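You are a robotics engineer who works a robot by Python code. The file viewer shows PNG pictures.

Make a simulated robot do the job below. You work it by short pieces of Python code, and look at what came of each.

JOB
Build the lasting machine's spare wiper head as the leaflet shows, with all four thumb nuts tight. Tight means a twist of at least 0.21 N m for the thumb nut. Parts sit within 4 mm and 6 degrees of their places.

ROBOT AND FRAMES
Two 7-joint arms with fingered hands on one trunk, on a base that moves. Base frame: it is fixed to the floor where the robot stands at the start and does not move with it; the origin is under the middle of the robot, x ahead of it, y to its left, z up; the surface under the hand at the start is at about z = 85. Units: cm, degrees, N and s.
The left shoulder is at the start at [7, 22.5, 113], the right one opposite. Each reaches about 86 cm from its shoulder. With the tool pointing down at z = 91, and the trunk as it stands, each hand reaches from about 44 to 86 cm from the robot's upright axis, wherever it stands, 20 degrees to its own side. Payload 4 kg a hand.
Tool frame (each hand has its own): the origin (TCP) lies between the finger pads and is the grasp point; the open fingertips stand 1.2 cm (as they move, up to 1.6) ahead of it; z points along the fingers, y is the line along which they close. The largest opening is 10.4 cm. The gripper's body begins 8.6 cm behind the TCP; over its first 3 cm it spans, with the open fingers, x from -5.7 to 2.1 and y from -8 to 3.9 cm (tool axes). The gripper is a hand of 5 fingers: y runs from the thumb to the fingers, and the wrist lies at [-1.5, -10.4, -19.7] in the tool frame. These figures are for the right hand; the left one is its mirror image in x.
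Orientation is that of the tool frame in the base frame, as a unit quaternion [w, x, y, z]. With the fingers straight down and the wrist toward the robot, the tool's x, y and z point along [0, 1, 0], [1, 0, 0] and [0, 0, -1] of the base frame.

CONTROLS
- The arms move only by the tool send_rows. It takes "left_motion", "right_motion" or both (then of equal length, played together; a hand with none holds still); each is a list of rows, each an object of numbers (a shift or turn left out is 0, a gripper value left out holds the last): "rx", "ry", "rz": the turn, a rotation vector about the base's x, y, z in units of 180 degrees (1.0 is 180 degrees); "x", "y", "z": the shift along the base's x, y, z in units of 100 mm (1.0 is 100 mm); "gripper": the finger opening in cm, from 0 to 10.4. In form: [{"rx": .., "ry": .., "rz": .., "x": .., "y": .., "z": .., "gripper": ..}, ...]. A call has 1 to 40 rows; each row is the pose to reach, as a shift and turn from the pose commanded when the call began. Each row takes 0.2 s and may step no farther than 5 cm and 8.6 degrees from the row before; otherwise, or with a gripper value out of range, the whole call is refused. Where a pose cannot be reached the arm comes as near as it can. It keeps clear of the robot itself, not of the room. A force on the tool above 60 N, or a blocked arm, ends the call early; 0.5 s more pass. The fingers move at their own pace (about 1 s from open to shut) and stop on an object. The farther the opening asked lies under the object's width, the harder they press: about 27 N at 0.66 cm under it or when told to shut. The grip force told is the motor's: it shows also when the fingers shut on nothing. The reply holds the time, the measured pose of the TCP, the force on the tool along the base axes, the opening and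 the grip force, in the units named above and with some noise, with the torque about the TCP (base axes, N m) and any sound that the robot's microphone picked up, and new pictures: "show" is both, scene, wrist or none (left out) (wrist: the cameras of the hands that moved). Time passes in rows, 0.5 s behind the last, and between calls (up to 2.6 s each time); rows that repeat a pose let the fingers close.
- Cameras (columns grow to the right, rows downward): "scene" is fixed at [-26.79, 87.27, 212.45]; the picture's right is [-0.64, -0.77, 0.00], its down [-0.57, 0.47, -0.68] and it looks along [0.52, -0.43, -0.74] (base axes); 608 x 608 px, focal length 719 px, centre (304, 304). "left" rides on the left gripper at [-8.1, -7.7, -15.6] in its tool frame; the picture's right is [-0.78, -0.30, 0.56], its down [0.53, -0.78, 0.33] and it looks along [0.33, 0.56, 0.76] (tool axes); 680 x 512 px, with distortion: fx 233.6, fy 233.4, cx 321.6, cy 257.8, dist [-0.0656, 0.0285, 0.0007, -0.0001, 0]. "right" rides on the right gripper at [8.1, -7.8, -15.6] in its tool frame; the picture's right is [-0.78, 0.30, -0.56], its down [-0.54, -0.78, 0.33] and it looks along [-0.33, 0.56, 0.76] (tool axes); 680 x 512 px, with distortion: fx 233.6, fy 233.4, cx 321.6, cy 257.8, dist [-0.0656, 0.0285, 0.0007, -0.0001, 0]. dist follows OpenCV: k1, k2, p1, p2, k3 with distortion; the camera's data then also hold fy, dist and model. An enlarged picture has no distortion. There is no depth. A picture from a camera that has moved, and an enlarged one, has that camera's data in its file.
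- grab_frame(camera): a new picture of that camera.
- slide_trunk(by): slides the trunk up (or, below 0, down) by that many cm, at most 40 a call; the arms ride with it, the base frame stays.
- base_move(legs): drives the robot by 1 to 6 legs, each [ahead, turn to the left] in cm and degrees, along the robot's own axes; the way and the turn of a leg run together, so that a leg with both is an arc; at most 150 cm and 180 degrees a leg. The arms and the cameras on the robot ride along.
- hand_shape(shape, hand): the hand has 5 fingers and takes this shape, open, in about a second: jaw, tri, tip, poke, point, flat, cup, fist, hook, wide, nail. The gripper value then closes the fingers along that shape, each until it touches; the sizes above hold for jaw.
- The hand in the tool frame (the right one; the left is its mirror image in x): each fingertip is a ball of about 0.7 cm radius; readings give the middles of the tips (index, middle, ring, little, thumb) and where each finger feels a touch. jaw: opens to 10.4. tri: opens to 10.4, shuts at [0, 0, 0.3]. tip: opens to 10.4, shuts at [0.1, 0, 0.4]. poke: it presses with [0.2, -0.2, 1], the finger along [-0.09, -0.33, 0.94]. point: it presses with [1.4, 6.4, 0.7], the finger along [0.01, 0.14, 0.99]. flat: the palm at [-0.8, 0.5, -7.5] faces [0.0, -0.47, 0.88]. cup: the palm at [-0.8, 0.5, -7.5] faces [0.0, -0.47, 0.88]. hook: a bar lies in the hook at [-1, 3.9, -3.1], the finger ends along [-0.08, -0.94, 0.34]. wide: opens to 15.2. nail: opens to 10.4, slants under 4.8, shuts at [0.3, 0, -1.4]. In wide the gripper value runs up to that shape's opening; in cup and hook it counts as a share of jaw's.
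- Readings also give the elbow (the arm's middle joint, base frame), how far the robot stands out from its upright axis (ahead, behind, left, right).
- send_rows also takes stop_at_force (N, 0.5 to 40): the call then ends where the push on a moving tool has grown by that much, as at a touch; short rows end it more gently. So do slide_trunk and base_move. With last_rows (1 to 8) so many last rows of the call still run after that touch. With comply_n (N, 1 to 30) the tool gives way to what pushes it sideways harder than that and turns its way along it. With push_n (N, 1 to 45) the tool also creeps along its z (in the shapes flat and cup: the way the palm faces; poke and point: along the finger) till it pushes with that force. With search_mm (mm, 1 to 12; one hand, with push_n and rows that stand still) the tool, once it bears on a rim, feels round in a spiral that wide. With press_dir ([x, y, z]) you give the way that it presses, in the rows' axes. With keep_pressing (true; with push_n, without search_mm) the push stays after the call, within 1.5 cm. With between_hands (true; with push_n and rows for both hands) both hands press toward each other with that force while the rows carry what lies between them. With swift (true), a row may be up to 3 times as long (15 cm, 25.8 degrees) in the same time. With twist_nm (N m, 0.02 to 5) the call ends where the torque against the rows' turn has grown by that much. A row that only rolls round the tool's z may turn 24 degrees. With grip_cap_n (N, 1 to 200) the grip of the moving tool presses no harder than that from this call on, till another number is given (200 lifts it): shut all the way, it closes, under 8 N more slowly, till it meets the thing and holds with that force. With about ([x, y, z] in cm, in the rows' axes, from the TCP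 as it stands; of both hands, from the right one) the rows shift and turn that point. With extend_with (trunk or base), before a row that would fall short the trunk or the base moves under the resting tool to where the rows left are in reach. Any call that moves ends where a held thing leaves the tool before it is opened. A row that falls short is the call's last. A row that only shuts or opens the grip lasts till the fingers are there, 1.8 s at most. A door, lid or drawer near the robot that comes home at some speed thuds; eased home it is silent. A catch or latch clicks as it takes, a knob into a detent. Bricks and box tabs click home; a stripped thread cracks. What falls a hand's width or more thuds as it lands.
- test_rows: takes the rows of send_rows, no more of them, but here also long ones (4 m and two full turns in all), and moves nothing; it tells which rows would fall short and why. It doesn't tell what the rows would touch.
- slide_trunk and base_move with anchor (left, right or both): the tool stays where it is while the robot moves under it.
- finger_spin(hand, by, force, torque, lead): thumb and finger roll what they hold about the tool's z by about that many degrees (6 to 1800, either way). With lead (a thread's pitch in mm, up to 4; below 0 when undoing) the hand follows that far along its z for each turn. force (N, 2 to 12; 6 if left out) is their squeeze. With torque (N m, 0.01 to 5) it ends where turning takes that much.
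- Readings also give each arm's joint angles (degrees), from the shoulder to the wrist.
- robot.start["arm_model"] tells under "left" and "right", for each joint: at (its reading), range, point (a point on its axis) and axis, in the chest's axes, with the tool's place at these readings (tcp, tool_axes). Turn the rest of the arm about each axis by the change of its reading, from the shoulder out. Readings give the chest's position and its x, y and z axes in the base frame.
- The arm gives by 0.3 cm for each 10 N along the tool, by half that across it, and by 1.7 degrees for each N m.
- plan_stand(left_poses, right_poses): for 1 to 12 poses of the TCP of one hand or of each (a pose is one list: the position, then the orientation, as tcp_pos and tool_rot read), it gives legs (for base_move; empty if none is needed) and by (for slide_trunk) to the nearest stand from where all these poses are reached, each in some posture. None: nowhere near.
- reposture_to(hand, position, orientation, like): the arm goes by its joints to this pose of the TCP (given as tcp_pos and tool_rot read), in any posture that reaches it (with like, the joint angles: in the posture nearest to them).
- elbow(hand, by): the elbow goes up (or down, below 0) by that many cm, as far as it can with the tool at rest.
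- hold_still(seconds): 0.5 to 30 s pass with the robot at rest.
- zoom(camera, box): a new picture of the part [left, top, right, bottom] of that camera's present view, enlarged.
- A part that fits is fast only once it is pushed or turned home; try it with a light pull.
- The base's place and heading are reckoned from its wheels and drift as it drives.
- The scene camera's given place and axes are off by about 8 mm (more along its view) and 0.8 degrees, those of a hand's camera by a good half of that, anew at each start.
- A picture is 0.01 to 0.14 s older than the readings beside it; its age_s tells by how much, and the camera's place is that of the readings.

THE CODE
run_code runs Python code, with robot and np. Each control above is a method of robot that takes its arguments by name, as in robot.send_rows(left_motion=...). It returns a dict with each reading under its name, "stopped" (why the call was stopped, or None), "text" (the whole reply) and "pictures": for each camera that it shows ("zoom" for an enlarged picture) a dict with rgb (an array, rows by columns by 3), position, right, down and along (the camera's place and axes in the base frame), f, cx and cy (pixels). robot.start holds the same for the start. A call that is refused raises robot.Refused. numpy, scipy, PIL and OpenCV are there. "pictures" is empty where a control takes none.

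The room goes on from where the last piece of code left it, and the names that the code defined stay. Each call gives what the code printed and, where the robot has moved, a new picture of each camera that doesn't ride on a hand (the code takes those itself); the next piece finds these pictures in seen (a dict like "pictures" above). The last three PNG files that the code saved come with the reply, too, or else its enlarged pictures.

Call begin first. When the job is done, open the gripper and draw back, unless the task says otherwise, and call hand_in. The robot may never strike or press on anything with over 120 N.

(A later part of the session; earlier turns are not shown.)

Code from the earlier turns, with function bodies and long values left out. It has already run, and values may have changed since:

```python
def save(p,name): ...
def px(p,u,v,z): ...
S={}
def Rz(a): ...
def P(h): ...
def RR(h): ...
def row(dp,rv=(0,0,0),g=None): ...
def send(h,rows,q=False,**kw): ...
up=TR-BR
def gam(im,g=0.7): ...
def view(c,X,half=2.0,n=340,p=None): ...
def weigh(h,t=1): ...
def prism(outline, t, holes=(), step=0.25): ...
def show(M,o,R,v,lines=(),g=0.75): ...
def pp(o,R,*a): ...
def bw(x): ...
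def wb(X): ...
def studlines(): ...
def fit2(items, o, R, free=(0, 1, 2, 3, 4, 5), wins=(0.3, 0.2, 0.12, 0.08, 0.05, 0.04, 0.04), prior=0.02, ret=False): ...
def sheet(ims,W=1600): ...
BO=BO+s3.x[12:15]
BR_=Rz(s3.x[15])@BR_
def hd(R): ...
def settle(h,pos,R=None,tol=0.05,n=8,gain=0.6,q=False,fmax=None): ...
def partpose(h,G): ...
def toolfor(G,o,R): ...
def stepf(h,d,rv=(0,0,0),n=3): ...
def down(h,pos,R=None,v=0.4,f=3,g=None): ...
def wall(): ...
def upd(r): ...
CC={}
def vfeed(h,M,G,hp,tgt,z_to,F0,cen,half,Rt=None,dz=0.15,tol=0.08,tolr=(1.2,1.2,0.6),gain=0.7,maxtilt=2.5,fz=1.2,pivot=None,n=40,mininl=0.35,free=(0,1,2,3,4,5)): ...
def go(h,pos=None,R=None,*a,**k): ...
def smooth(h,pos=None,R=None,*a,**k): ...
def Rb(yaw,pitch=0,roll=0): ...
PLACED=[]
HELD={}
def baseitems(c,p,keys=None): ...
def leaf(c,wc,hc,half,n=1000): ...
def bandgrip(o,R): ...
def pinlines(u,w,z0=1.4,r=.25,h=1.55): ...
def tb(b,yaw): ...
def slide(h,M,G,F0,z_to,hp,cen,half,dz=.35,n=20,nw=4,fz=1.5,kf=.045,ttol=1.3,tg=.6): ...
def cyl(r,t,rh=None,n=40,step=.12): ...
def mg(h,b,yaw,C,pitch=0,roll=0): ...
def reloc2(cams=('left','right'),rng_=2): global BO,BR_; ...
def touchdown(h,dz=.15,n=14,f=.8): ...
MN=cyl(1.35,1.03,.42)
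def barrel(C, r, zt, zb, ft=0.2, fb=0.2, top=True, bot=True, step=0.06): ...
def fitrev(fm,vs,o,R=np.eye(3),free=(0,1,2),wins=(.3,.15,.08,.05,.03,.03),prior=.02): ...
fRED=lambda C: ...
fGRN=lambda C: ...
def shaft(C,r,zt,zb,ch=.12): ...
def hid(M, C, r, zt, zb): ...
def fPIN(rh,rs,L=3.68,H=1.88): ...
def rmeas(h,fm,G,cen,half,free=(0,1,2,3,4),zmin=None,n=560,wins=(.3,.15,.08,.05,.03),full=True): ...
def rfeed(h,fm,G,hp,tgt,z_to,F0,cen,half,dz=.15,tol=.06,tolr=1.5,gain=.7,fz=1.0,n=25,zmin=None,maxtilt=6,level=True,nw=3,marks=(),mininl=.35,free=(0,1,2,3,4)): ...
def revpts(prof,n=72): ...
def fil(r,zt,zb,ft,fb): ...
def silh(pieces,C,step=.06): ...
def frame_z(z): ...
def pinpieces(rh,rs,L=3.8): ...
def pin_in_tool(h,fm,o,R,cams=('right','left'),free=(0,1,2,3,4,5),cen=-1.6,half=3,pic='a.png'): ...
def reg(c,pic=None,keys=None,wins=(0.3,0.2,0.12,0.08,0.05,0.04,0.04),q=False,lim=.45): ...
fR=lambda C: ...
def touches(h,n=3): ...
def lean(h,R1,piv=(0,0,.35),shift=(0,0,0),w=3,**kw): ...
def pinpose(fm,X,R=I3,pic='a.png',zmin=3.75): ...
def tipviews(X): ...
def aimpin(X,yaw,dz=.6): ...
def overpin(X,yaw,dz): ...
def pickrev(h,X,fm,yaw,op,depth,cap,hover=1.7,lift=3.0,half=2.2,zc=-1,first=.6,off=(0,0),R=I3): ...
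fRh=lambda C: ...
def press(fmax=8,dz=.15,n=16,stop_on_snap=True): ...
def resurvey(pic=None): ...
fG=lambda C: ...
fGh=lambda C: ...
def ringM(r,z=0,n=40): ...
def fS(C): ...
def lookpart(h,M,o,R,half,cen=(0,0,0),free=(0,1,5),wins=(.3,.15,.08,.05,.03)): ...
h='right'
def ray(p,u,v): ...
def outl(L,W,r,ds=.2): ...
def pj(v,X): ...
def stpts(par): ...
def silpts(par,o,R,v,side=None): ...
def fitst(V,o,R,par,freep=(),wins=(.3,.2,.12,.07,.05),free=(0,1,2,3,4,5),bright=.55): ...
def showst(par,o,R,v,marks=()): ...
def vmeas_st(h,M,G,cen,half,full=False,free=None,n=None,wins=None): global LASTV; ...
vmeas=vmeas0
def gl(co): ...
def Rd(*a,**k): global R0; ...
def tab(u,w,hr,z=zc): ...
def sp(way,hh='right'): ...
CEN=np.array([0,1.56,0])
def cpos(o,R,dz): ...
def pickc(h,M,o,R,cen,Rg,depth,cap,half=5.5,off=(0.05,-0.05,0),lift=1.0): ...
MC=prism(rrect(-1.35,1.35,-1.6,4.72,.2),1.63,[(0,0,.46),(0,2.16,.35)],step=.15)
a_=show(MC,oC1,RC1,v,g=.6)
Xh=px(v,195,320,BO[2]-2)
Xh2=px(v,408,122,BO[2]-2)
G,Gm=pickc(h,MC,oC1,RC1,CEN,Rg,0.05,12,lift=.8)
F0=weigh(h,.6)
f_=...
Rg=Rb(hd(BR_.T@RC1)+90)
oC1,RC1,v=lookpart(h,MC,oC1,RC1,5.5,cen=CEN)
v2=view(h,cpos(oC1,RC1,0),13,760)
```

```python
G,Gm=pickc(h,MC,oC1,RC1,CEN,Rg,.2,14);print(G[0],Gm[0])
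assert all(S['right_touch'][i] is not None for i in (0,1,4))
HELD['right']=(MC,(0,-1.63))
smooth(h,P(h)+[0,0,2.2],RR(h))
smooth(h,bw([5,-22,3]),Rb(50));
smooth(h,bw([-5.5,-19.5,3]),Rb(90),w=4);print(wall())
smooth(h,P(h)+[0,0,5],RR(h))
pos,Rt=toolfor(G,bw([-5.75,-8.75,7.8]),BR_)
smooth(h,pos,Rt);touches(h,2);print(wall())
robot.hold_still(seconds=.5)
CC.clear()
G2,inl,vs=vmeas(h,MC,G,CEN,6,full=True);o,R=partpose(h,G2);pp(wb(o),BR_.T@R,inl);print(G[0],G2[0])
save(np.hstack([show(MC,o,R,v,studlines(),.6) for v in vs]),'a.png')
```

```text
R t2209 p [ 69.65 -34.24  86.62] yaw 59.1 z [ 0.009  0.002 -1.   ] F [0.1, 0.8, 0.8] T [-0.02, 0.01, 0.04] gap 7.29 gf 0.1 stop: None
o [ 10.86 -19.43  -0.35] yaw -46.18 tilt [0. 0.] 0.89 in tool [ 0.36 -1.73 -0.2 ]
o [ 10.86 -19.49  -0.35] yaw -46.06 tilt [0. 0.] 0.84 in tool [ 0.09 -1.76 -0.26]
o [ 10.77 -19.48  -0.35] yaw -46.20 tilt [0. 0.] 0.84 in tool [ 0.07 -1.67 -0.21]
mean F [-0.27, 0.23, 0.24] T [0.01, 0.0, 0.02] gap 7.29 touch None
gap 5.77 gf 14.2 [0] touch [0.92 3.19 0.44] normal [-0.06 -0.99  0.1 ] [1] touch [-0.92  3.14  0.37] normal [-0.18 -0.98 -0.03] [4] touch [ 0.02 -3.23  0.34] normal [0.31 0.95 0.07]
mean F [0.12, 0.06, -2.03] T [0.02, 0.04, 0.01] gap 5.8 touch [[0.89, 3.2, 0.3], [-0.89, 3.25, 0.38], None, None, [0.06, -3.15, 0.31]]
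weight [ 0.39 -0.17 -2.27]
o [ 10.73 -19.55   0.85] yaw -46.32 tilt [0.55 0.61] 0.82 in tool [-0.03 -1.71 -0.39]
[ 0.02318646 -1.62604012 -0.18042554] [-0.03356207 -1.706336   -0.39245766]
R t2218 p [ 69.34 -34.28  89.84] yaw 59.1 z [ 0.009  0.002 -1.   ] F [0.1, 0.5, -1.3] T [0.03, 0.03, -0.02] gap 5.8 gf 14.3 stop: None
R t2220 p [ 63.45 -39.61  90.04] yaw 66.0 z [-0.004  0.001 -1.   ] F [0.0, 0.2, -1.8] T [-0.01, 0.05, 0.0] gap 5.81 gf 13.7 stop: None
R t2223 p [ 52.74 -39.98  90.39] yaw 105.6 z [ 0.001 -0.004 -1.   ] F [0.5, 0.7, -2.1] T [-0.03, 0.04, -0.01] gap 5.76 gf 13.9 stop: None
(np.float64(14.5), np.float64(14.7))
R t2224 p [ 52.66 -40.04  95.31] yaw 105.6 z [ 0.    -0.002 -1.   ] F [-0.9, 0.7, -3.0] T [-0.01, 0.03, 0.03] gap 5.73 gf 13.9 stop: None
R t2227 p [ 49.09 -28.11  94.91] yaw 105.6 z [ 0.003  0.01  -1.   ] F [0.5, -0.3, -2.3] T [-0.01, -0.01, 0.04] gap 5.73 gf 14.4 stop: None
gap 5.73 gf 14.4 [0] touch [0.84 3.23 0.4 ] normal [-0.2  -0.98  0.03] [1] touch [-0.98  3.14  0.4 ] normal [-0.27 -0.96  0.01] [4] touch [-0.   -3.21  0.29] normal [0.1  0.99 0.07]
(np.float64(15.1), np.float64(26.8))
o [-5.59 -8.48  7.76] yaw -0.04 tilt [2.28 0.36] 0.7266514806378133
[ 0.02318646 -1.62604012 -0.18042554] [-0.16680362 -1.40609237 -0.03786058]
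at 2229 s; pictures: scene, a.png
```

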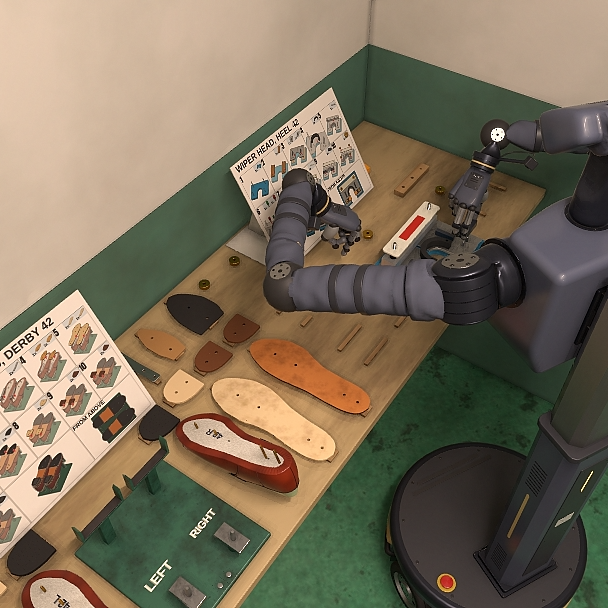

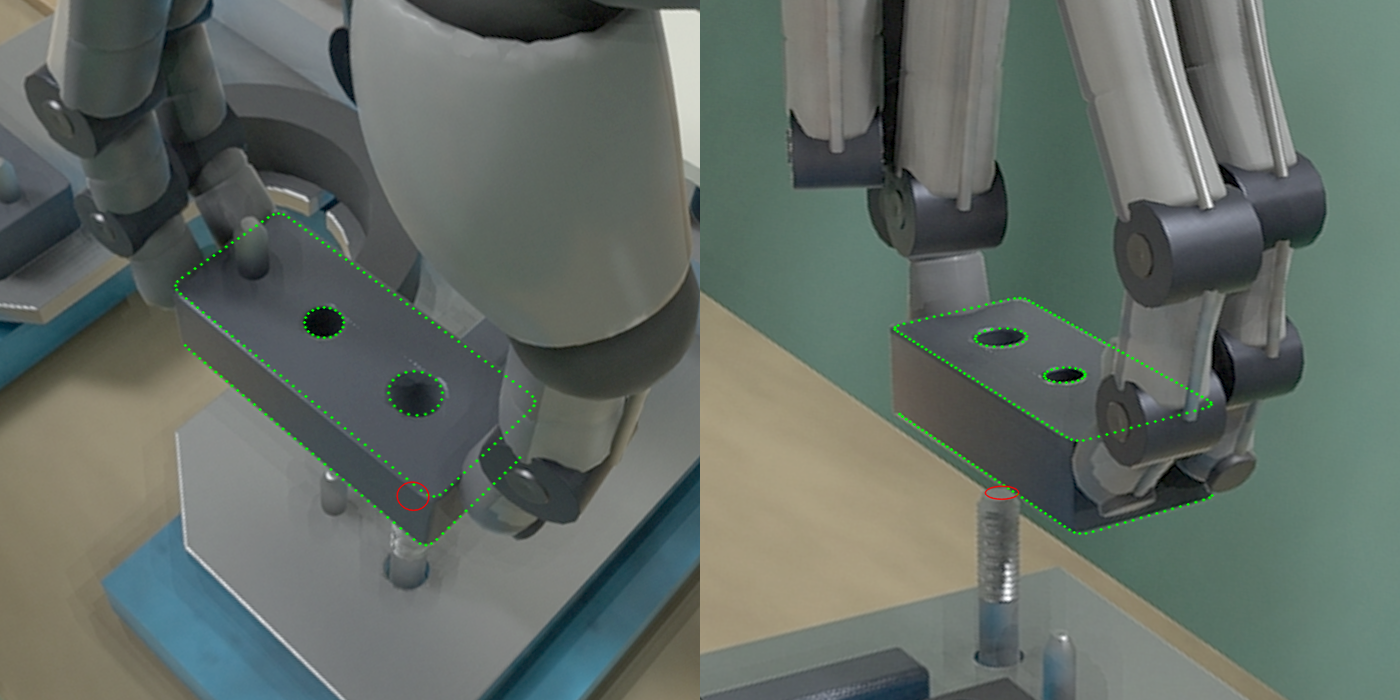

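```python
G=G2;F0=weigh(h,1.2)
res,G=vfeed(h,MC,G,[0,0,-1.63],[-5.75,-8.75],5.1,F0,CEN,6,Rt=BR_,dz=.35,tol=.1,tolr=(1.5,1.2,.8),nw=4,full=True,n=14,maxtilt=4)
if res=='done': res,G=vfeed(h,MC,G,[0,0,-1.63],[-5.75,-8.75],4.1,F0,CEN,6,Rt=BR_,dz=.17,tol=.07,tolr=(1.8,1.2,.8),nw=4,full=True,n=18,maxtilt=4)
```

```text
mean F [-0.34, -0.08, -2.1] T [-0.01, -0.03, -0.02] gap 5.73 touch [[0.85, 3.19, 0.4], [-0.81, 3.21, 0.46], None, None, [-0.03, -3.18, 0.3]]
(0.15 0.26 z6.14 y0.7 t2.0,0.4 i0.73|0.0 0.0 0.0) (0.09 0.12 z6.16 y0.8 t1.0,1.0 i0.71|0.1 0.0 0.4) (0.03 0.02 z6.08 y0.8 t1.0,1.0 i0.73|0.5 0.1 0.3) (-0.02 0.07 z5.69 y0.3 t1.2,1.2 i0.72|0.6 -0.1 0.2) (0.01 0.04 z5.40 y0.4 t1.2,1.0 i0.73|0.5 -0.0 -0.1) (-0.04 -0.04 z5.11 y0.3 t1.2,1.0 i0.78|0.2 0.5 0.3) 
 done
(-0.04 -0.04 z5.11 y0.3 t1.2,1.0 i0.75|0.0 0.0 0.0) (-0.05 0.01 z4.91 y0.3 t1.2,1.1 i0.76|0.3 0.2 -0.2) (0.00 0.00 z4.79 y0.4 t1.2,1.0 i0.77|0.6 0.2 0.3) (-0.03 0.07 z4.59 y0.4 t1.2,1.1 i0.72|0.5 0.3 0.4) (0.11 -0.05 z4.62 y1.1 t1.1,1.2 i0.75|0.4 -0.1 0.1) (-0.03 -0.04 z4.53 y-0.0 t1.1,1.1 i0.77|0.3 -0.3 0.0) (-0.03 -0.05 z4.44 y-0.1 t1.2,1.1 i0.76|0.2 0.1 0.0) (-0.02 -0.05 z4.24 y-0.3 t1.2,0.9 i0.72|0.4 -0.0 0.0) (-0.08 0.01 z4.15 y-0.7 t1.2,0.9 i0.75|0.8 -0.2 0.1) (-0.05 -0.02 z4.07 y-0.6 t1.2,0.9 i0.74|0.2 0.0 0.0) 
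 done
at 2243 s; pictures: scene, a.png
```

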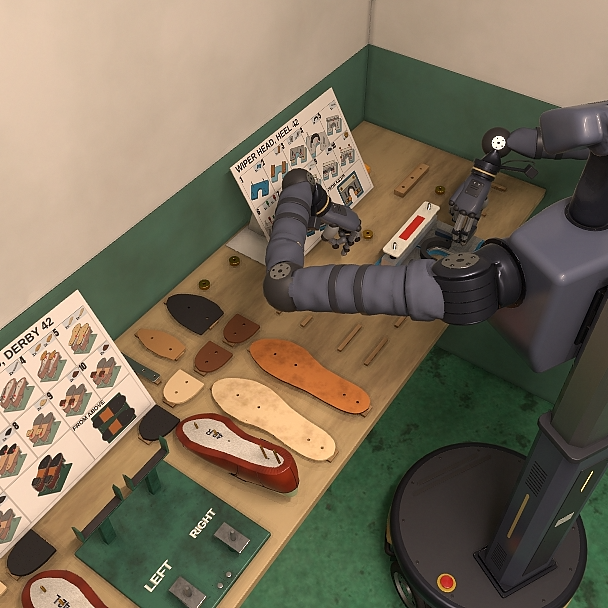

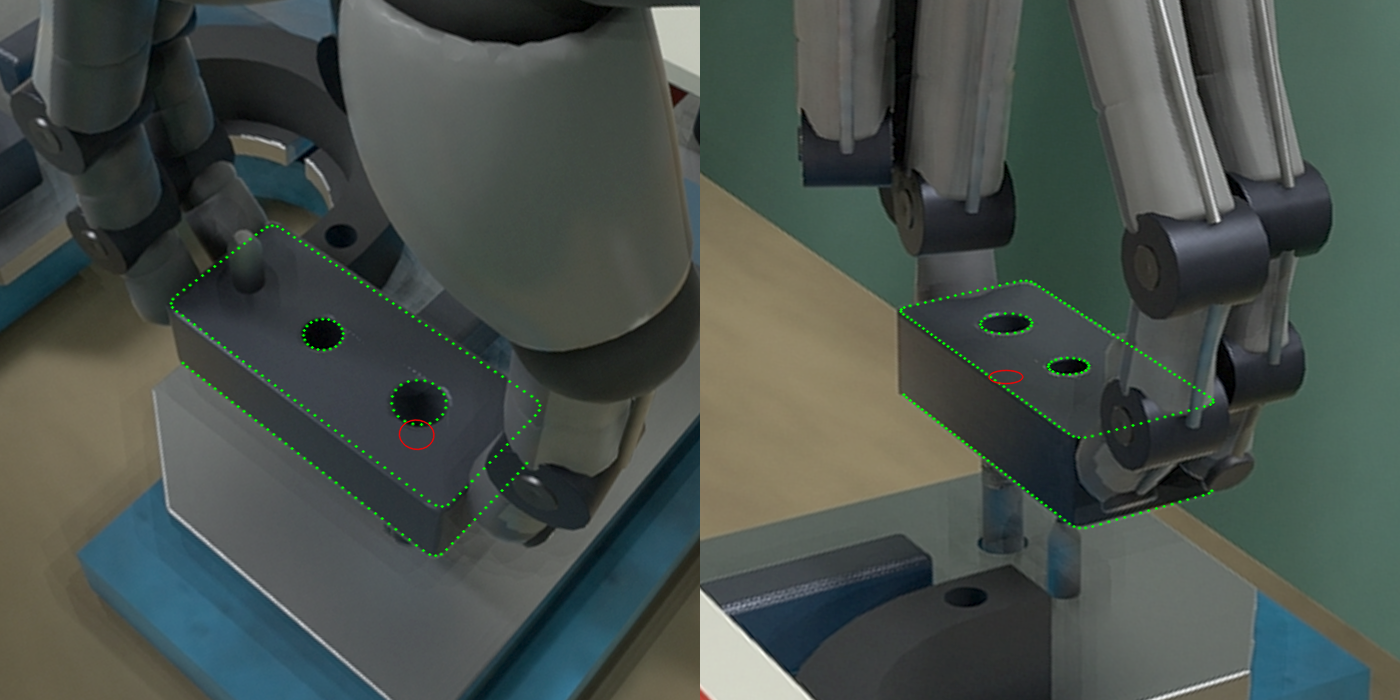

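```python
F0=F0+[.3,0,.1]
res,G=slide(h,MC,G,F0,1.3,[0,0,-1.63],CEN,6,dz=.28,n=22,nw=3,ttol=1.6)
```

```text
(-5.78 -8.78 z4.13 y-0.7 t1.1,0.8 i0.76|0.0 -0.0 -0.1) (-5.75 -8.79 z3.83 y-0.6 t1.1,0.9 i0.72|0.3 -0.2 0.2) (-5.78 -8.71 z3.54 y-0.7 t1.1,1.0 i0.74|0.2 0.0 -0.1) (-5.74 -8.76 z3.24 y-0.7 t1.1,0.9 i0.73|0.4 -0.1 0.1) (-5.71 -8.75 z3.04 y-0.8 t1.0,1.0 i0.75|0.4 0.4 -0.1) (-5.68 -8.81 z2.74 y-0.7 t0.9,1.0 i0.80|0.2 -0.0 -0.4) (-5.64 -8.80 z2.47 y0.1 t0.9,1.1 i0.72|0.5 -0.3 -0.4) (-5.64 -8.81 z2.19 y0.1 t1.0,1.1 i0.72|-0.3 0.1 -0.1) (-5.69 -8.71 z1.89 y-0.2 t0.9,1.0 i0.69|0.2 0.2 -0.2) (-5.76 -8.84 z1.57 y-0.3 t0.6,0.9 i0.71|-0.1 0.3 0.2) (-5.74 -8.80 z1.36 y-0.4 t0.8,0.2 i0.69|0.3 0.0 1.6) 
 touch
at 2250 s; pictures: scene, a.png
```

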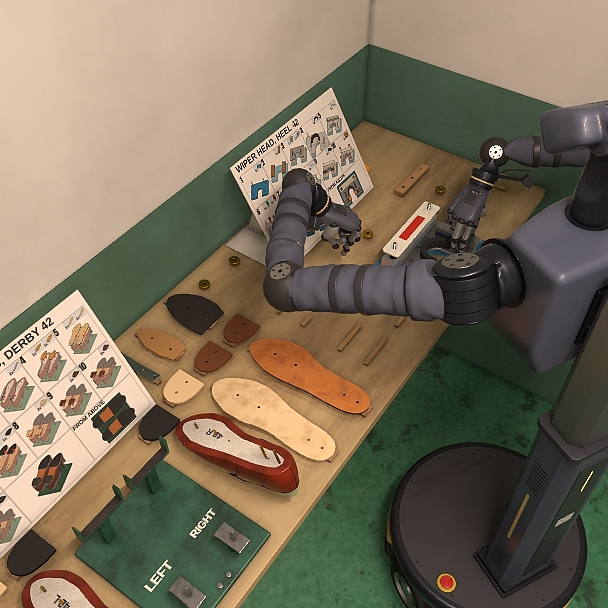

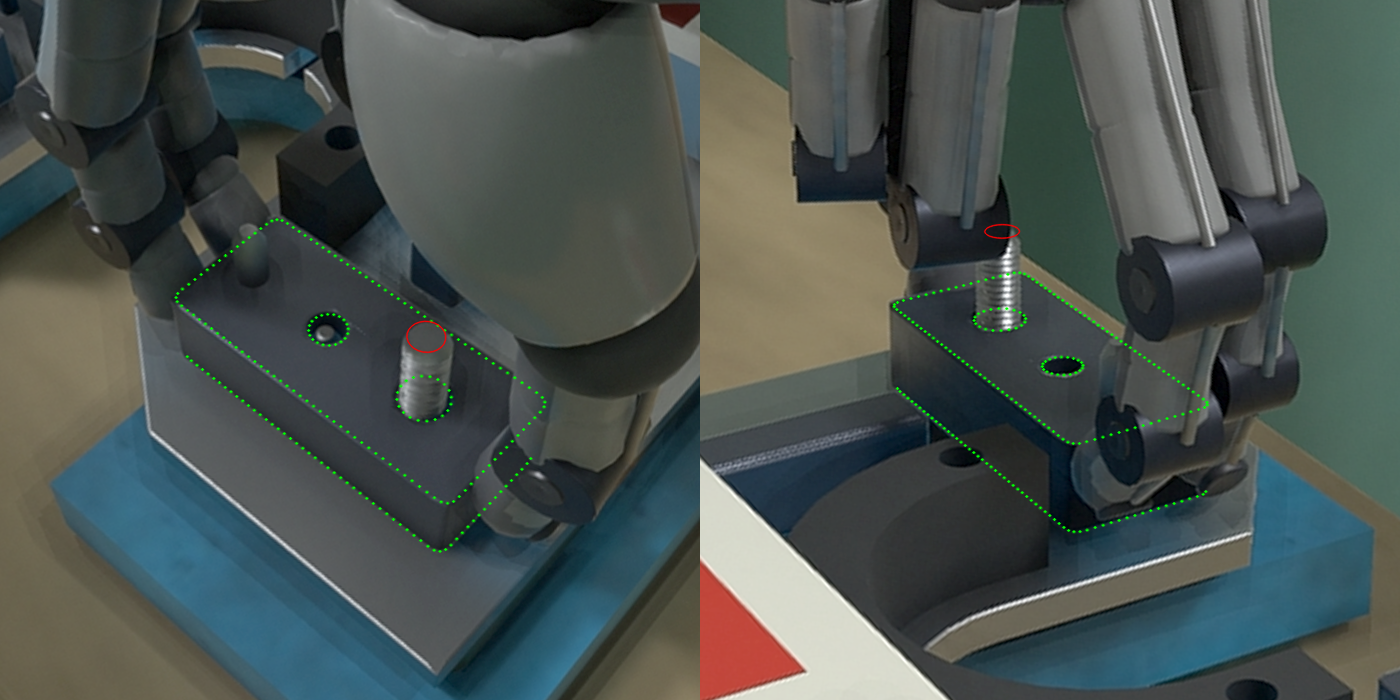

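```python
f_=stepf(h,[0,0,-.05])-F0;print(f_)
send(h,[row([0,0,0.03],g=7.4)]*3)
G,inl,vs=vmeas(h,MC,G,CEN,6,full=True);oCR,RCR=partpose(h,G);pp(wb(oCR),BR_.T@RCR,inl)
send(h,[row([0,0,0.5*i]) for i in range(1,17)],stop_at_force=3)
HELD.clear()
PLACED.append(['CR',MC,wb(oCR),BR_.T@RCR,(0,-1.6),False])
go(h,bw([-2,-19,12]),Rb(45),fine=False)
go(h,bw([10,-18,14]),Rb(10),fine=False)
robot.hold_still(seconds=.5)
save(np.hstack([gam(view(c_,bw([0,0,3]),15,780)['rgb'],.7) for c_ in('right','left')]),'a.png')
up=BR_@np.array([.475,0,.88])
save(sheet([gam(view('right',bw([26,wc,-2])+up*hc,6.0,760)['rgb'],.8) for wc,hc in((-3,14),(-12,14),(2,5.5),(-11,5.5))],1520),'b.png')
```

```text
[0.   0.23 2.67]
R t2253 p [ 49.12 -28.44  89.8 ] yaw 104.6 z [ 0.023  0.007 -1.   ] F [0.0, -0.2, 0.1] T [0.01, 0.01, -0.02] gap 7.46 gf 0.0 stop: None
o [-5.77 -8.78  2.98] yaw -1.18 tilt [0.92 0.26] 0.683371298405467
R t2256 p [ 49.15 -28.45  98.03] yaw 104.6 z [ 0.023  0.007 -1.   ] F [0.0, 0.4, -0.3] T [0.0, -0.02, 0.01] gap 7.46 gf 0.1 stop: None
R t2258 p [ 55.96 -38.66  99.19] yaw 60.7 z [-0.001  0.004 -1.   ] F [0.1, -0.9, -0.3] T [-0.02, -0.01, 0.03] gap 7.46 gf 0.0 stop: None
R t2260 p [ 67.35 -34.45 100.94] yaw 25.7 z [-0.002 -0.003 -1.   ] F [0.2, 0.0, 0.1] T [0.03, 0.0, 0.02] gap 7.46 gf 0.0 stop: None
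Traceback (most recent call last):
  File "code269", line 11, in <module>
    save(np.hstack([gam(view(c_,bw([0,0,3]),15,780)['rgb'],.7) for c_ in('right','left')]),'a.png')
                        ~~~~^^^^^^^^^^^^^^^^^^^^^^^
  File "code17", line 24, in view
    z=zoomat(c,p,[X+i*half*r+j*half*dn for i in(-1,1) for j in(-1,1)],minw=113 if c!='scene' else 101)
  File "code8", line 14, in zoomat
    return zoom(c,[l,t,min(Ww,l+w),min(Hh,t+hh)])
  File "code10", line 11, in zoom
    def zoom(c,box): return corr(robot.zoom(camera=c,box=[int(round(b)) for b in box])['pictures']['zoom'],c)
                                                              ~~~~~^^^
ValueError: cannot convert float NaN to integer
at 2260 s; pictures: scene, 9413_zoom.png, 9416_zoom.png, 9418_zoom.png
```

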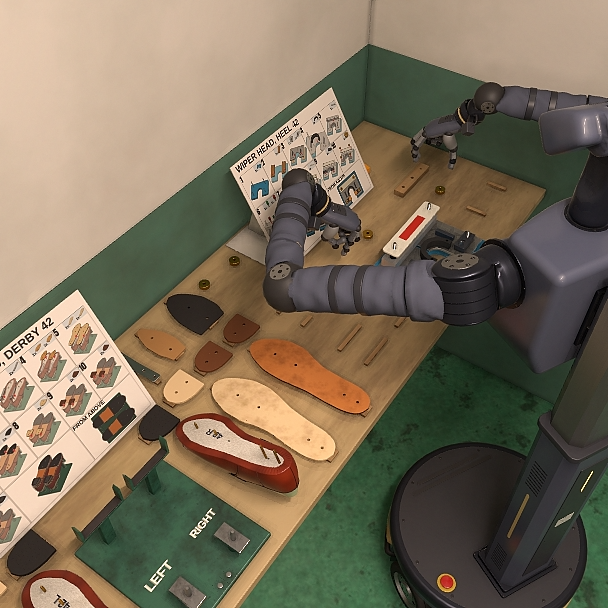

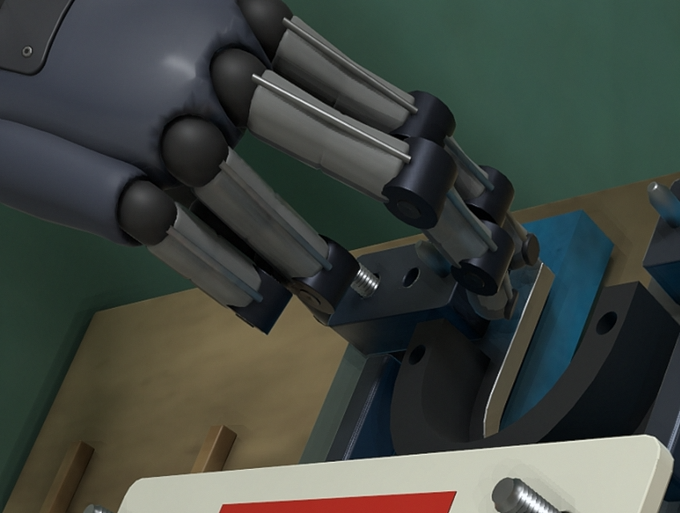

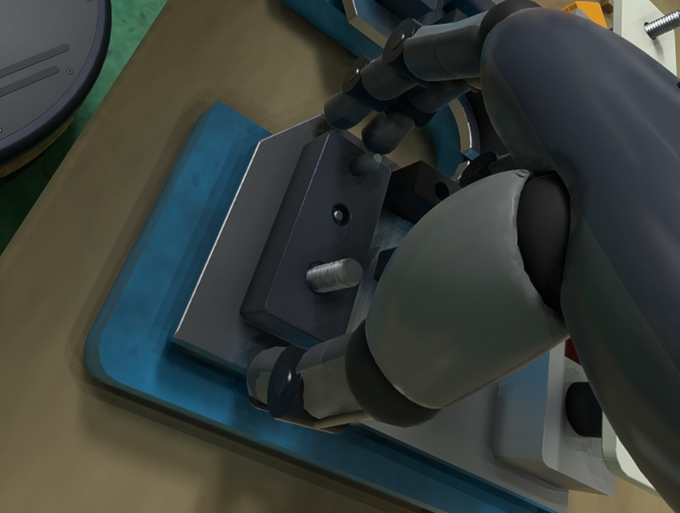

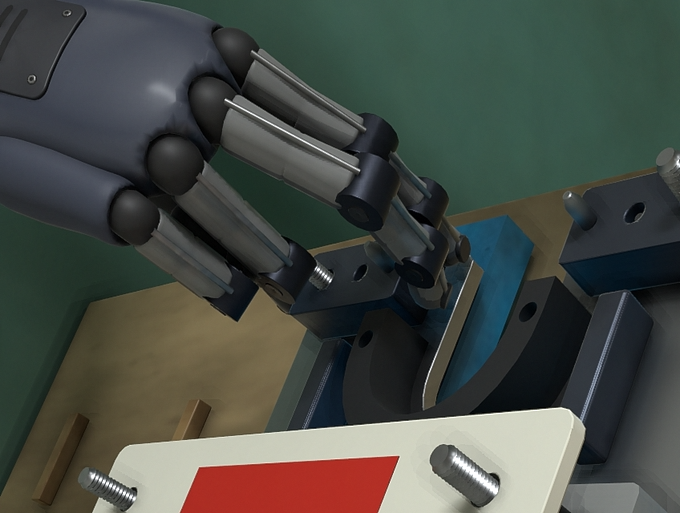

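```python
up=BR_@np.array([.475,0,.88]);ims=[]
for wc,hc in((-3,14),(-12,14),(2,5.5),(-11,5.5)):
    try: ims.append(leaf('right',wc,hc,6.0,760))
    except Exception as e: print(e)
save(sheet(ims,1520),'b.png')
```

```text
at 2260 s; pictures: b.png
```

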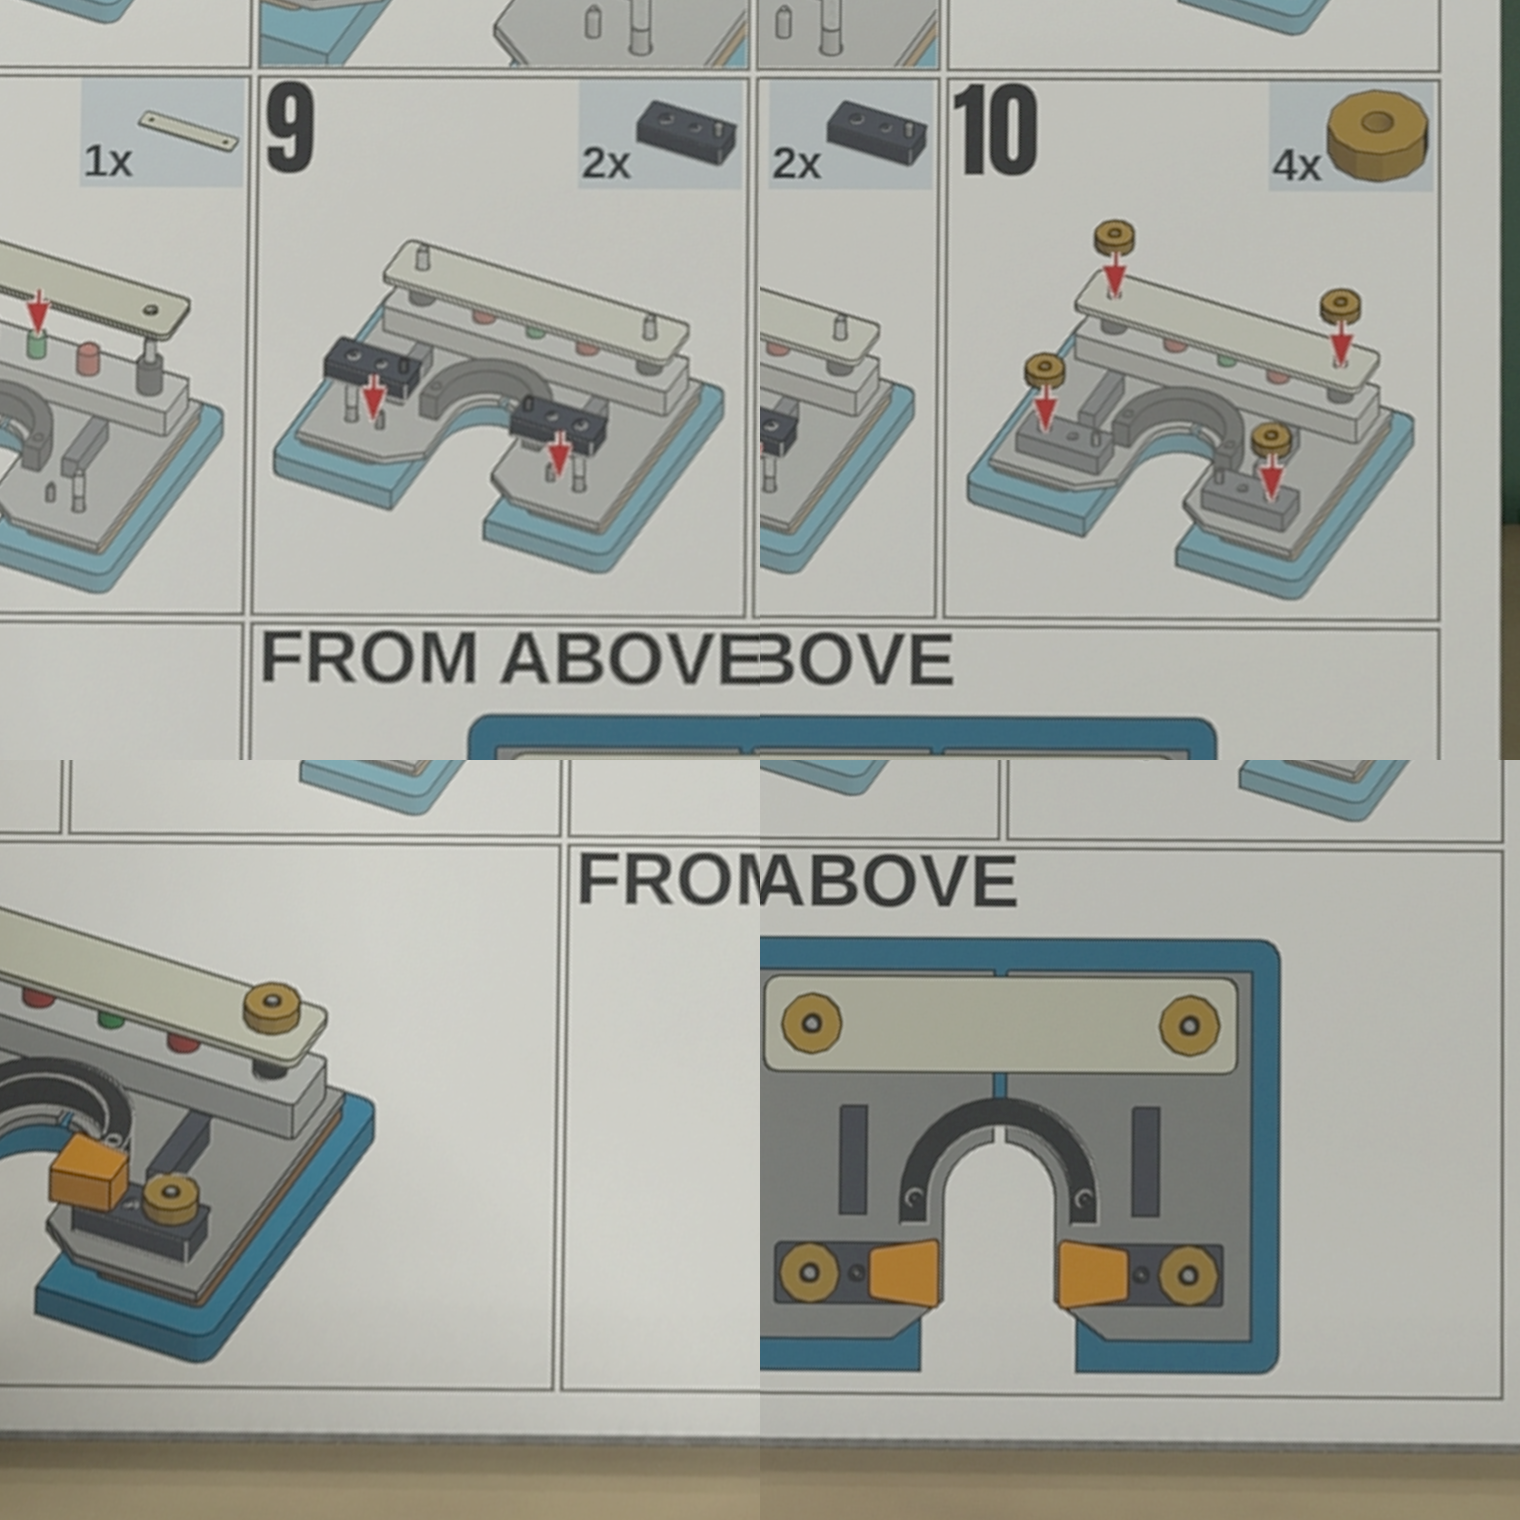

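```python
print(np.unique(MN[0][:,2].round(2)),len(MN[0]),np.linalg.norm(MN[0][:,:2],axis=1).max(), MN[0][:3])
upd(robot.hand_shape(shape='tip',hand='right'))
XN=bw([10.3,-26,-.42])
go(h,XN+[0,0,5],Rb(0),g=3.8,fine=False);print(wall())
robot.hold_still(seconds=.5)
def findnut(h,X,half=2.6,wins=(.6,.3,.15,.08,.05,.03),n=600,R=None,yaws=(0,10,20)):
    v=view(h,X-[0,0,.5],half,n)
    o,R,inl=max([fit2([(MN,v)],X,(BR_ if R is None else R)@Rz(a),free=(0,1,5),wins=wins) for a in yaws],key=lambda t:t[2])
    print('nut',wb(o).round(2),round(hd(BR_.T@R),1),round(inl,2),'in tool',(RR(h).T@(o-P(h))).round(2));return o,R,v
oN,RN,v=findnut(h,XN);save(show(MN,oN,RN,v,g=.6),'a.png')
```

```text
[-1.03  0.  ] 100 1.345838400539723 [[1.34168963 0.10559326 0.        ]
 [1.30865278 0.31417974 0.        ]
 [1.24339255 0.51503006 0.        ]]
R t2263 p [ 69.49 -41.95  91.74] yaw 15.7 z [ 0.003  0.    -1.   ] F [1.0, -0.9, -0.3] T [0.01, -0.01, 0.02] gap 3.74 gf 0.0 stop: None
(np.float64(16.2), np.float64(17.1))
nut [ 10.17 -26.13  -0.42] 20.1 0.9 in tool [-0.24  0.04  5.  ]
at 2263 s; pictures: scene, a.png
```

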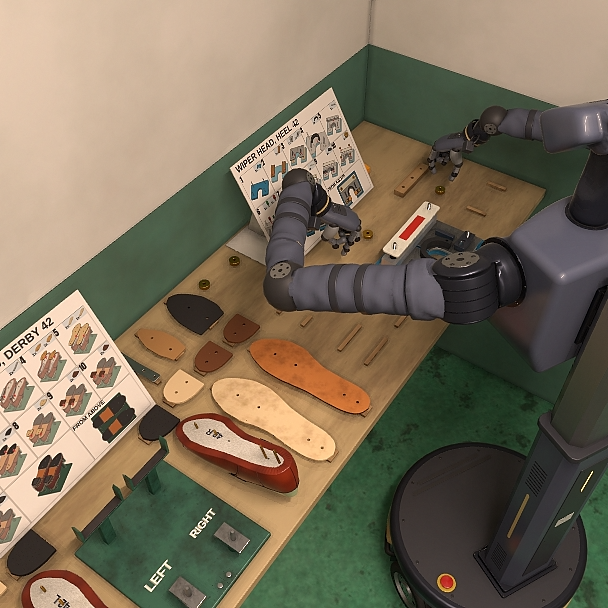

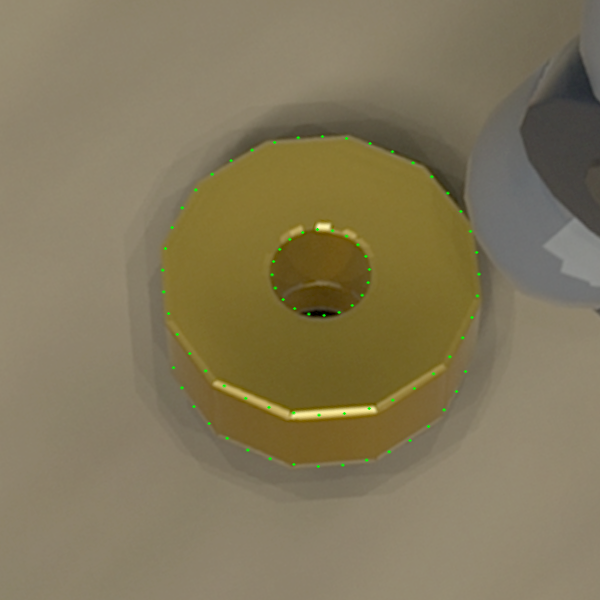

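```python
def mk12(rc,T=1.02):
    a=np.radians(15+30*np.arange(13));return prism(np.stack([rc*np.cos(a),rc*np.sin(a),0*a],1),T,[(0,0,.42)],step=.12)
for rc in (1.35,1.37,1.39,1.41):
    M_=mk12(rc);r_=max([fit2([(M_,v)],oN,BR_@Rz(a),free=(0,1,5),wins=(.15,.08,.05,.03)) for a in (0,8,15,22)],key=lambda t:t[2]);print(rc,wb(r_[0]).round(2),round(hd(BR_.T@r_[1]),1),round(r_[2],2))
MN=mk12(1.375)
oN,RN,v=findnut(h,oN,wins=(.2,.1,.05,.03),yaws=(0,8,15,22));save(show(MN,oN,RN,v,g=.6),'a.png');print(S['right_fingertips'])
```

```text
1.35 [ 10.19 -26.11  -0.42] 19.4 0.8
1.37 [ 10.18 -26.14  -0.42] 17.7 0.94
1.39 [ 10.17 -26.12  -0.42] 18.1 0.98
1.41 [ 10.17 -26.13  -0.42] -8.9 0.78
nut [ 10.18 -26.13  -0.42] 17.7 0.87 in tool [-0.25  0.05  5.  ]
[[0.11, 2.19, 0.3], [-0.88, -0.45, -4.72], [-2.47, -0.68, -5.61], [-3.57, -0.86, -6.17], [0.16, -2.39, 0.25]]
at 2263 s; pictures: a.png
```

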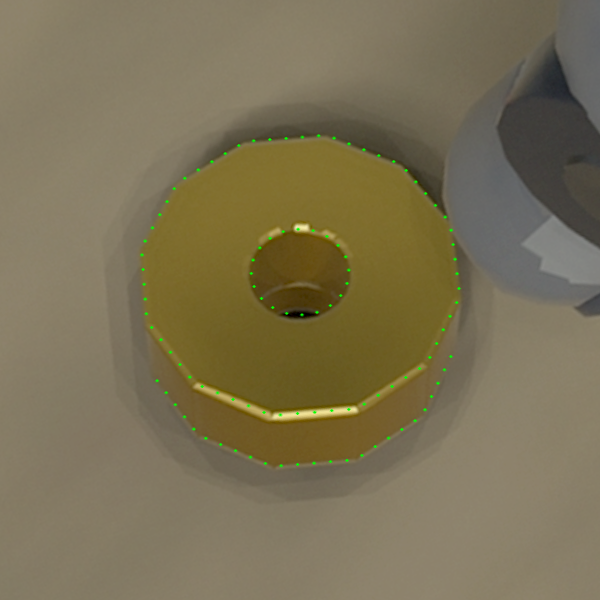

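```python
MN=mk12(1.385)
def picknut(h,o,R,yaw0,depth=.17,cap=9,pitch=0):
    t=hd(BR_.T@R);yaw=t+30*round((yaw0-t)/30);Rg=Rb(yaw,pitch);sx=1 if h=='right' else -1
    off=np.array([.12*sx,-.05,0])
    down(h,o+[0,0,2.0]-Rg@off,Rg,v=.8,g=3.8)
    robot.hold_still(seconds=.5)
    o,R,v=findnut(h,o,wins=(.3,.15,.08,.05,.03),R=R,yaws=(0,))
    settle(h,o+[0,0,1.5]-Rg@off,Rg,tol=.08,n=4,gain=.8,q=True)
    return pickc(h,MN,o,R,(0,0,0),Rg,depth,cap,half=2.6,off=off)
G,Gm=picknut(h,oN,RN,-10);print(G[0],Gm[0])
```

```text
R t2265 p [ 69.84 -42.16  88.86] yaw 3.6 z [ 0.  0. -1.] F [0.0, -0.1, 0.0] T [0.01, 0.0, 0.0] gap 3.48 gf 0.1 stop: None
nut [ 10.19 -26.01  -0.42] 18.1 0.84 in tool [ 0.12 -0.24  2.12]
R t2269 p [ 69.67 -42.1   86.73] yaw 3.3 z [ 0.  0. -1.] F [0.0, -0.2, -0.9] T [0.0, 0.0, 0.04] gap 3.48 gf 0.0 stop: None
o [ 10.19 -26.1   -0.42] yaw 17.91 tilt [0. 0.] 0.9 in tool [-0.03 -0.05 -0.01]
o [ 10.21 -26.06  -0.42] yaw 18.08 tilt [0. 0.] 0.92 in tool [ 0.07 -0.   -0.18]
mean F [0.26, 0.0, -0.16] T [-0.04, 0.03, 0.03] gap 3.48 touch None
gap 2.11 gf 9.2 [0] touch [-0.02  1.32  0.38] normal [-0.08 -0.99 -0.11] [4] touch [ 0.04 -1.27  0.3 ] normal [-0.02  1.    0.02]
mean F [-0.18, -0.11, -0.45] T [0.01, 0.01, -0.04] gap 2.11 touch [[0.04, 1.36, 0.36], None, None, None, [0.05, -1.3, 0.32]]
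weight [-0.44 -0.11 -0.29]
o [ 10.16 -26.35   0.34] yaw 16.77 tilt [ 0.42 -1.81] 0.79 in tool [-0.12  0.06  0.03]
[ 0.0759846  -0.00010874 -0.21144682] [-0.11755379  0.06342311  0.02902582]
at 2276 s; pictures: scene, a.png
```

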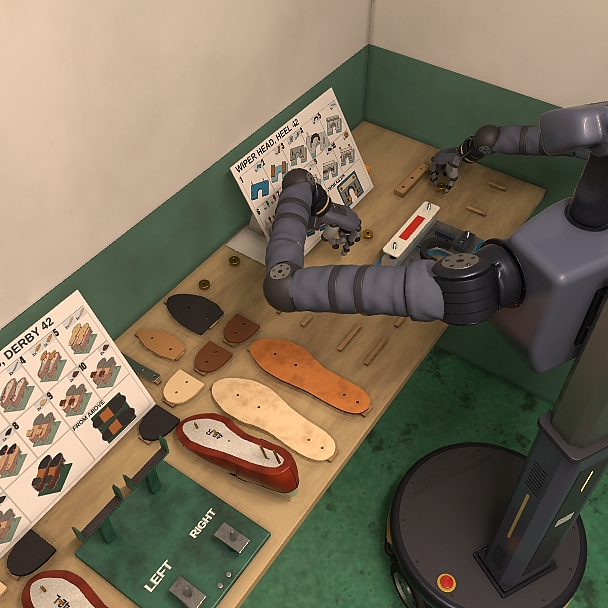

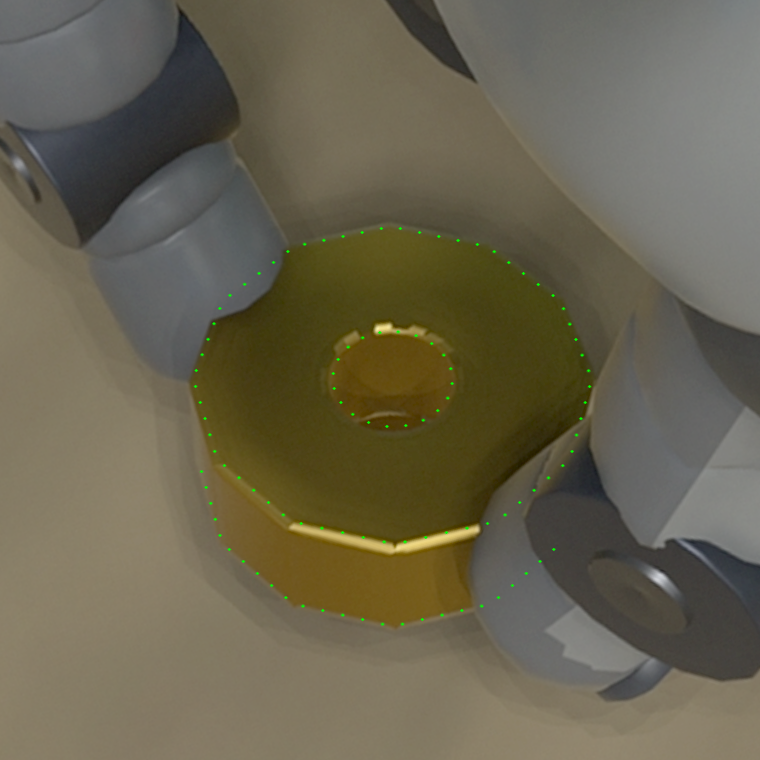

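```python
HELD['right']=(MN,(0,-1.02))
smooth(h,P(h)+[0,0,5],RR(h))
smooth(h,bw([7,-19,11.6]),Rb(0))
pos,Rt=toolfor(G,bw([5.75,-8.75,11.5]),Rb(0)@G[1])
smooth(h,pos,Rb(0));touches(h,2);print(wall())
go('left',bw([15,8,7]),Rb(-100),fine=False)
robot.hold_still(seconds=.5)
CC.clear()
G2,inl,vs=vmeas(h,MN,G,(0,0,-1.5),3.6,full=True);o,R=partpose(h,G2);pp(wb(o),BR_.T@R,inl);print(G[0],G2[0])
save(np.hstack([show(MN,o,R,v,studlines(),.6) for v in vs]),'a.png')
```

```text
R t2277 p [ 69.53 -42.24  92.61] yaw 3.3 z [ 0.  0. -1.] F [-0.2, -0.4, -1.0] T [-0.01, 0.03, 0.02] gap 2.11 gf 9.0 stop: None
R t2280 p [ 64.74 -36.1   98.71] yaw 15.9 z [-0.003  0.002 -1.   ] F [0.4, 0.5, -0.8] T [0.0, 0.01, 0.01] gap 2.11 gf 8.9 stop: None
R t2282 p [ 60.53 -26.66  98.55] yaw 15.9 z [-0.003  0.002 -1.   ] F [0.3, 0.5, -0.8] T [0.07, -0.03, 0.0] gap 2.11 gf 9.1 stop: None
gap 2.11 gf 8.8 [0] touch [-0.02  1.31  0.45] normal [-0.07 -0.99  0.09] [4] touch [ 0.08 -1.32  0.29] normal [0.2  0.98 0.04]
(np.float64(15.9), np.float64(34.2))
L t2285 p [65.22 -8.17 94.12] yaw -84.5 z [ 0.002 -0.002 -1.   ] F [0.4, -0.4, -0.3] T [0.01, -0.01, 0.03] gap 0.0 gf 0.1 stop: None
o [ 5.66 -8.8  11.41] yaw 27.30 tilt [ 1.35 -1.11] 0.8476190476190476
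[ 0.0759846  -0.00010874 -0.21144682] [ 0.21272374  0.04978878 -0.19023322]
at 2285 s; pictures: scene, a.png
```

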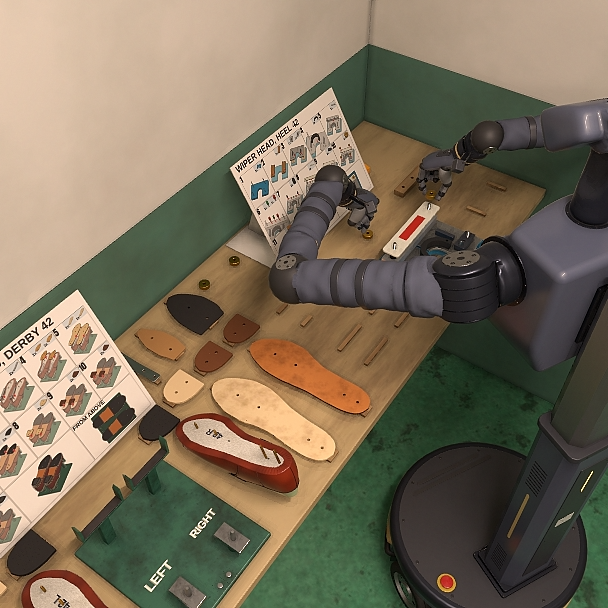

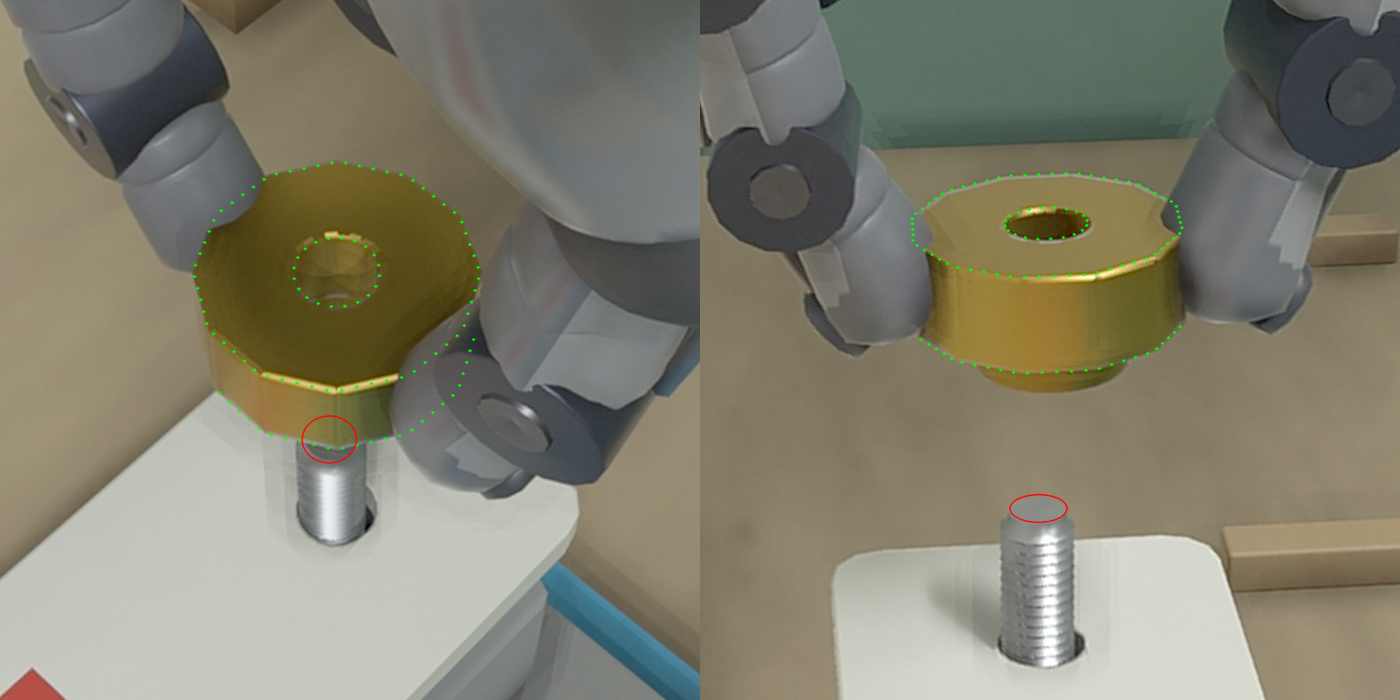

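```python
G=G2;F0=weigh(h,1.2)
def nutfeed(h,G,tgt,ztop,F0):
    R=partpose(h,G)[1];Rt=Rz(hd(R))
    res,G=vfeed(h,MN,G,[0,0,-1.55],tgt,ztop+.35,F0,(0,0,-1.3),3.4,Rt=Rt,dz=.4,tol=.1,tolr=(1.2,1.2,30),nw=3,full=True,n=14,maxtilt=6)
    if res=='done': res,G=vfeed(h,MN,G,[0,0,-1.55],tgt,ztop-.9,F0,(0,0,-1.3),3.4,Rt=Rt,dz=.13,tol=.06,tolr=(1.6,1.6,30),nw=3,full=True,n=24,maxtilt=6,fz=1.0)
    return res,G
res,G=nutfeed(h,G,[5.75,-8.75],8.18,F0)
```

```text
mean F [0.17, 0.01, -0.44] T [-0.01, -0.02, -0.02] gap 2.14 touch [[0.03, 1.29, 0.43], None, None, None, [0.13, -1.31, 0.27]]
(-0.13 -0.01 z9.86 y27.3 t1.4,-1.1 i0.81|0.0 0.0 0.0) (-0.06 -0.03 z9.94 y26.9 t1.2,-1.3 i0.87|-0.3 0.2 -0.3) (0.09 0.03 z9.89 y27.1 t-1.0,-0.4 i0.82|-0.0 0.3 -0.2) (0.07 0.01 z9.51 y27.3 t-0.9,-0.4 i0.80|-0.3 -0.1 -0.1) (0.08 -0.00 z9.05 y27.0 t-0.9,-0.4 i0.81|-0.1 0.0 0.2) (0.10 0.01 z8.73 y27.2 t-1.0,-0.4 i0.81|-0.4 -0.2 -0.1) (-0.02 -0.04 z8.67 y28.2 t-0.8,-0.5 i0.80|-0.4 0.2 0.1) (0.00 -0.08 z8.52 y28.5 t-0.9,-0.5 i0.82|-0.1 0.0 -0.0) 
 done
(0.00 -0.09 z8.51 y28.5 t-0.9,-0.5 i0.81|0.0 0.0 0.0) (-0.03 0.02 z8.49 y28.6 t-1.5,0.0 i0.86|-0.0 -0.1 -0.5) (-0.00 0.02 z8.34 y28.7 t-0.8,-0.6 i0.78|-0.3 0.0 -0.1) (0.02 0.04 z8.31 y26.9 t-0.5,-0.8 i0.84|-0.4 -0.2 -0.1) (-0.00 0.10 z8.11 y26.9 t-0.6,-0.6 i0.83|-0.1 -0.4 -0.2) (-0.01 -0.05 z8.17 y27.4 t-1.4,-0.2 i0.81|-0.6 0.3 -0.1) (0.01 -0.05 z8.04 y27.0 t-0.6,-0.8 i0.83|0.0 -0.4 -0.1) (-0.02 -0.00 z7.91 y27.4 t-0.8,1.0 i0.81|0.4 -0.1 0.1) (-0.03 -0.01 z7.74 y27.2 t-0.5,-0.9 i0.82|0.4 -0.0 0.1) (-0.01 -0.03 z7.59 y27.0 t-0.5,-0.8 i0.80|0.0 0.2 0.4) (0.01 -0.04 z7.45 y27.3 t-0.6,-0.6 i0.81|-0.2 0.0 0.0) (-0.00 -0.10 z7.34 y27.9 t-1.2,-0.6 i0.77|0.3 0.4 0.4) (0.01 -0.03 z7.36 y27.0 t-1.1,0.6 i0.85|-0.2 -0.5 0.0) (0.05 -0.03 z7.34 y27.3 t-0.7,0.2 i0.81|-0.8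 -0.2 -0.1) (-0.00 -0.06 z7.30 y27.5 t-1.3,1.7 i0.79|1.5 -0.2 0.2) (-0.03 -0.07 z7.29 y27.3 t1.4,4.6 i0.78|0.5 -1.9 0.6) (0.00 -0.06 z7.29 y27.8 t0.2,1.4 i0.78|0.0 -1.7 -0.5) 
 done
at 2303 s; pictures: scene, a.png
```

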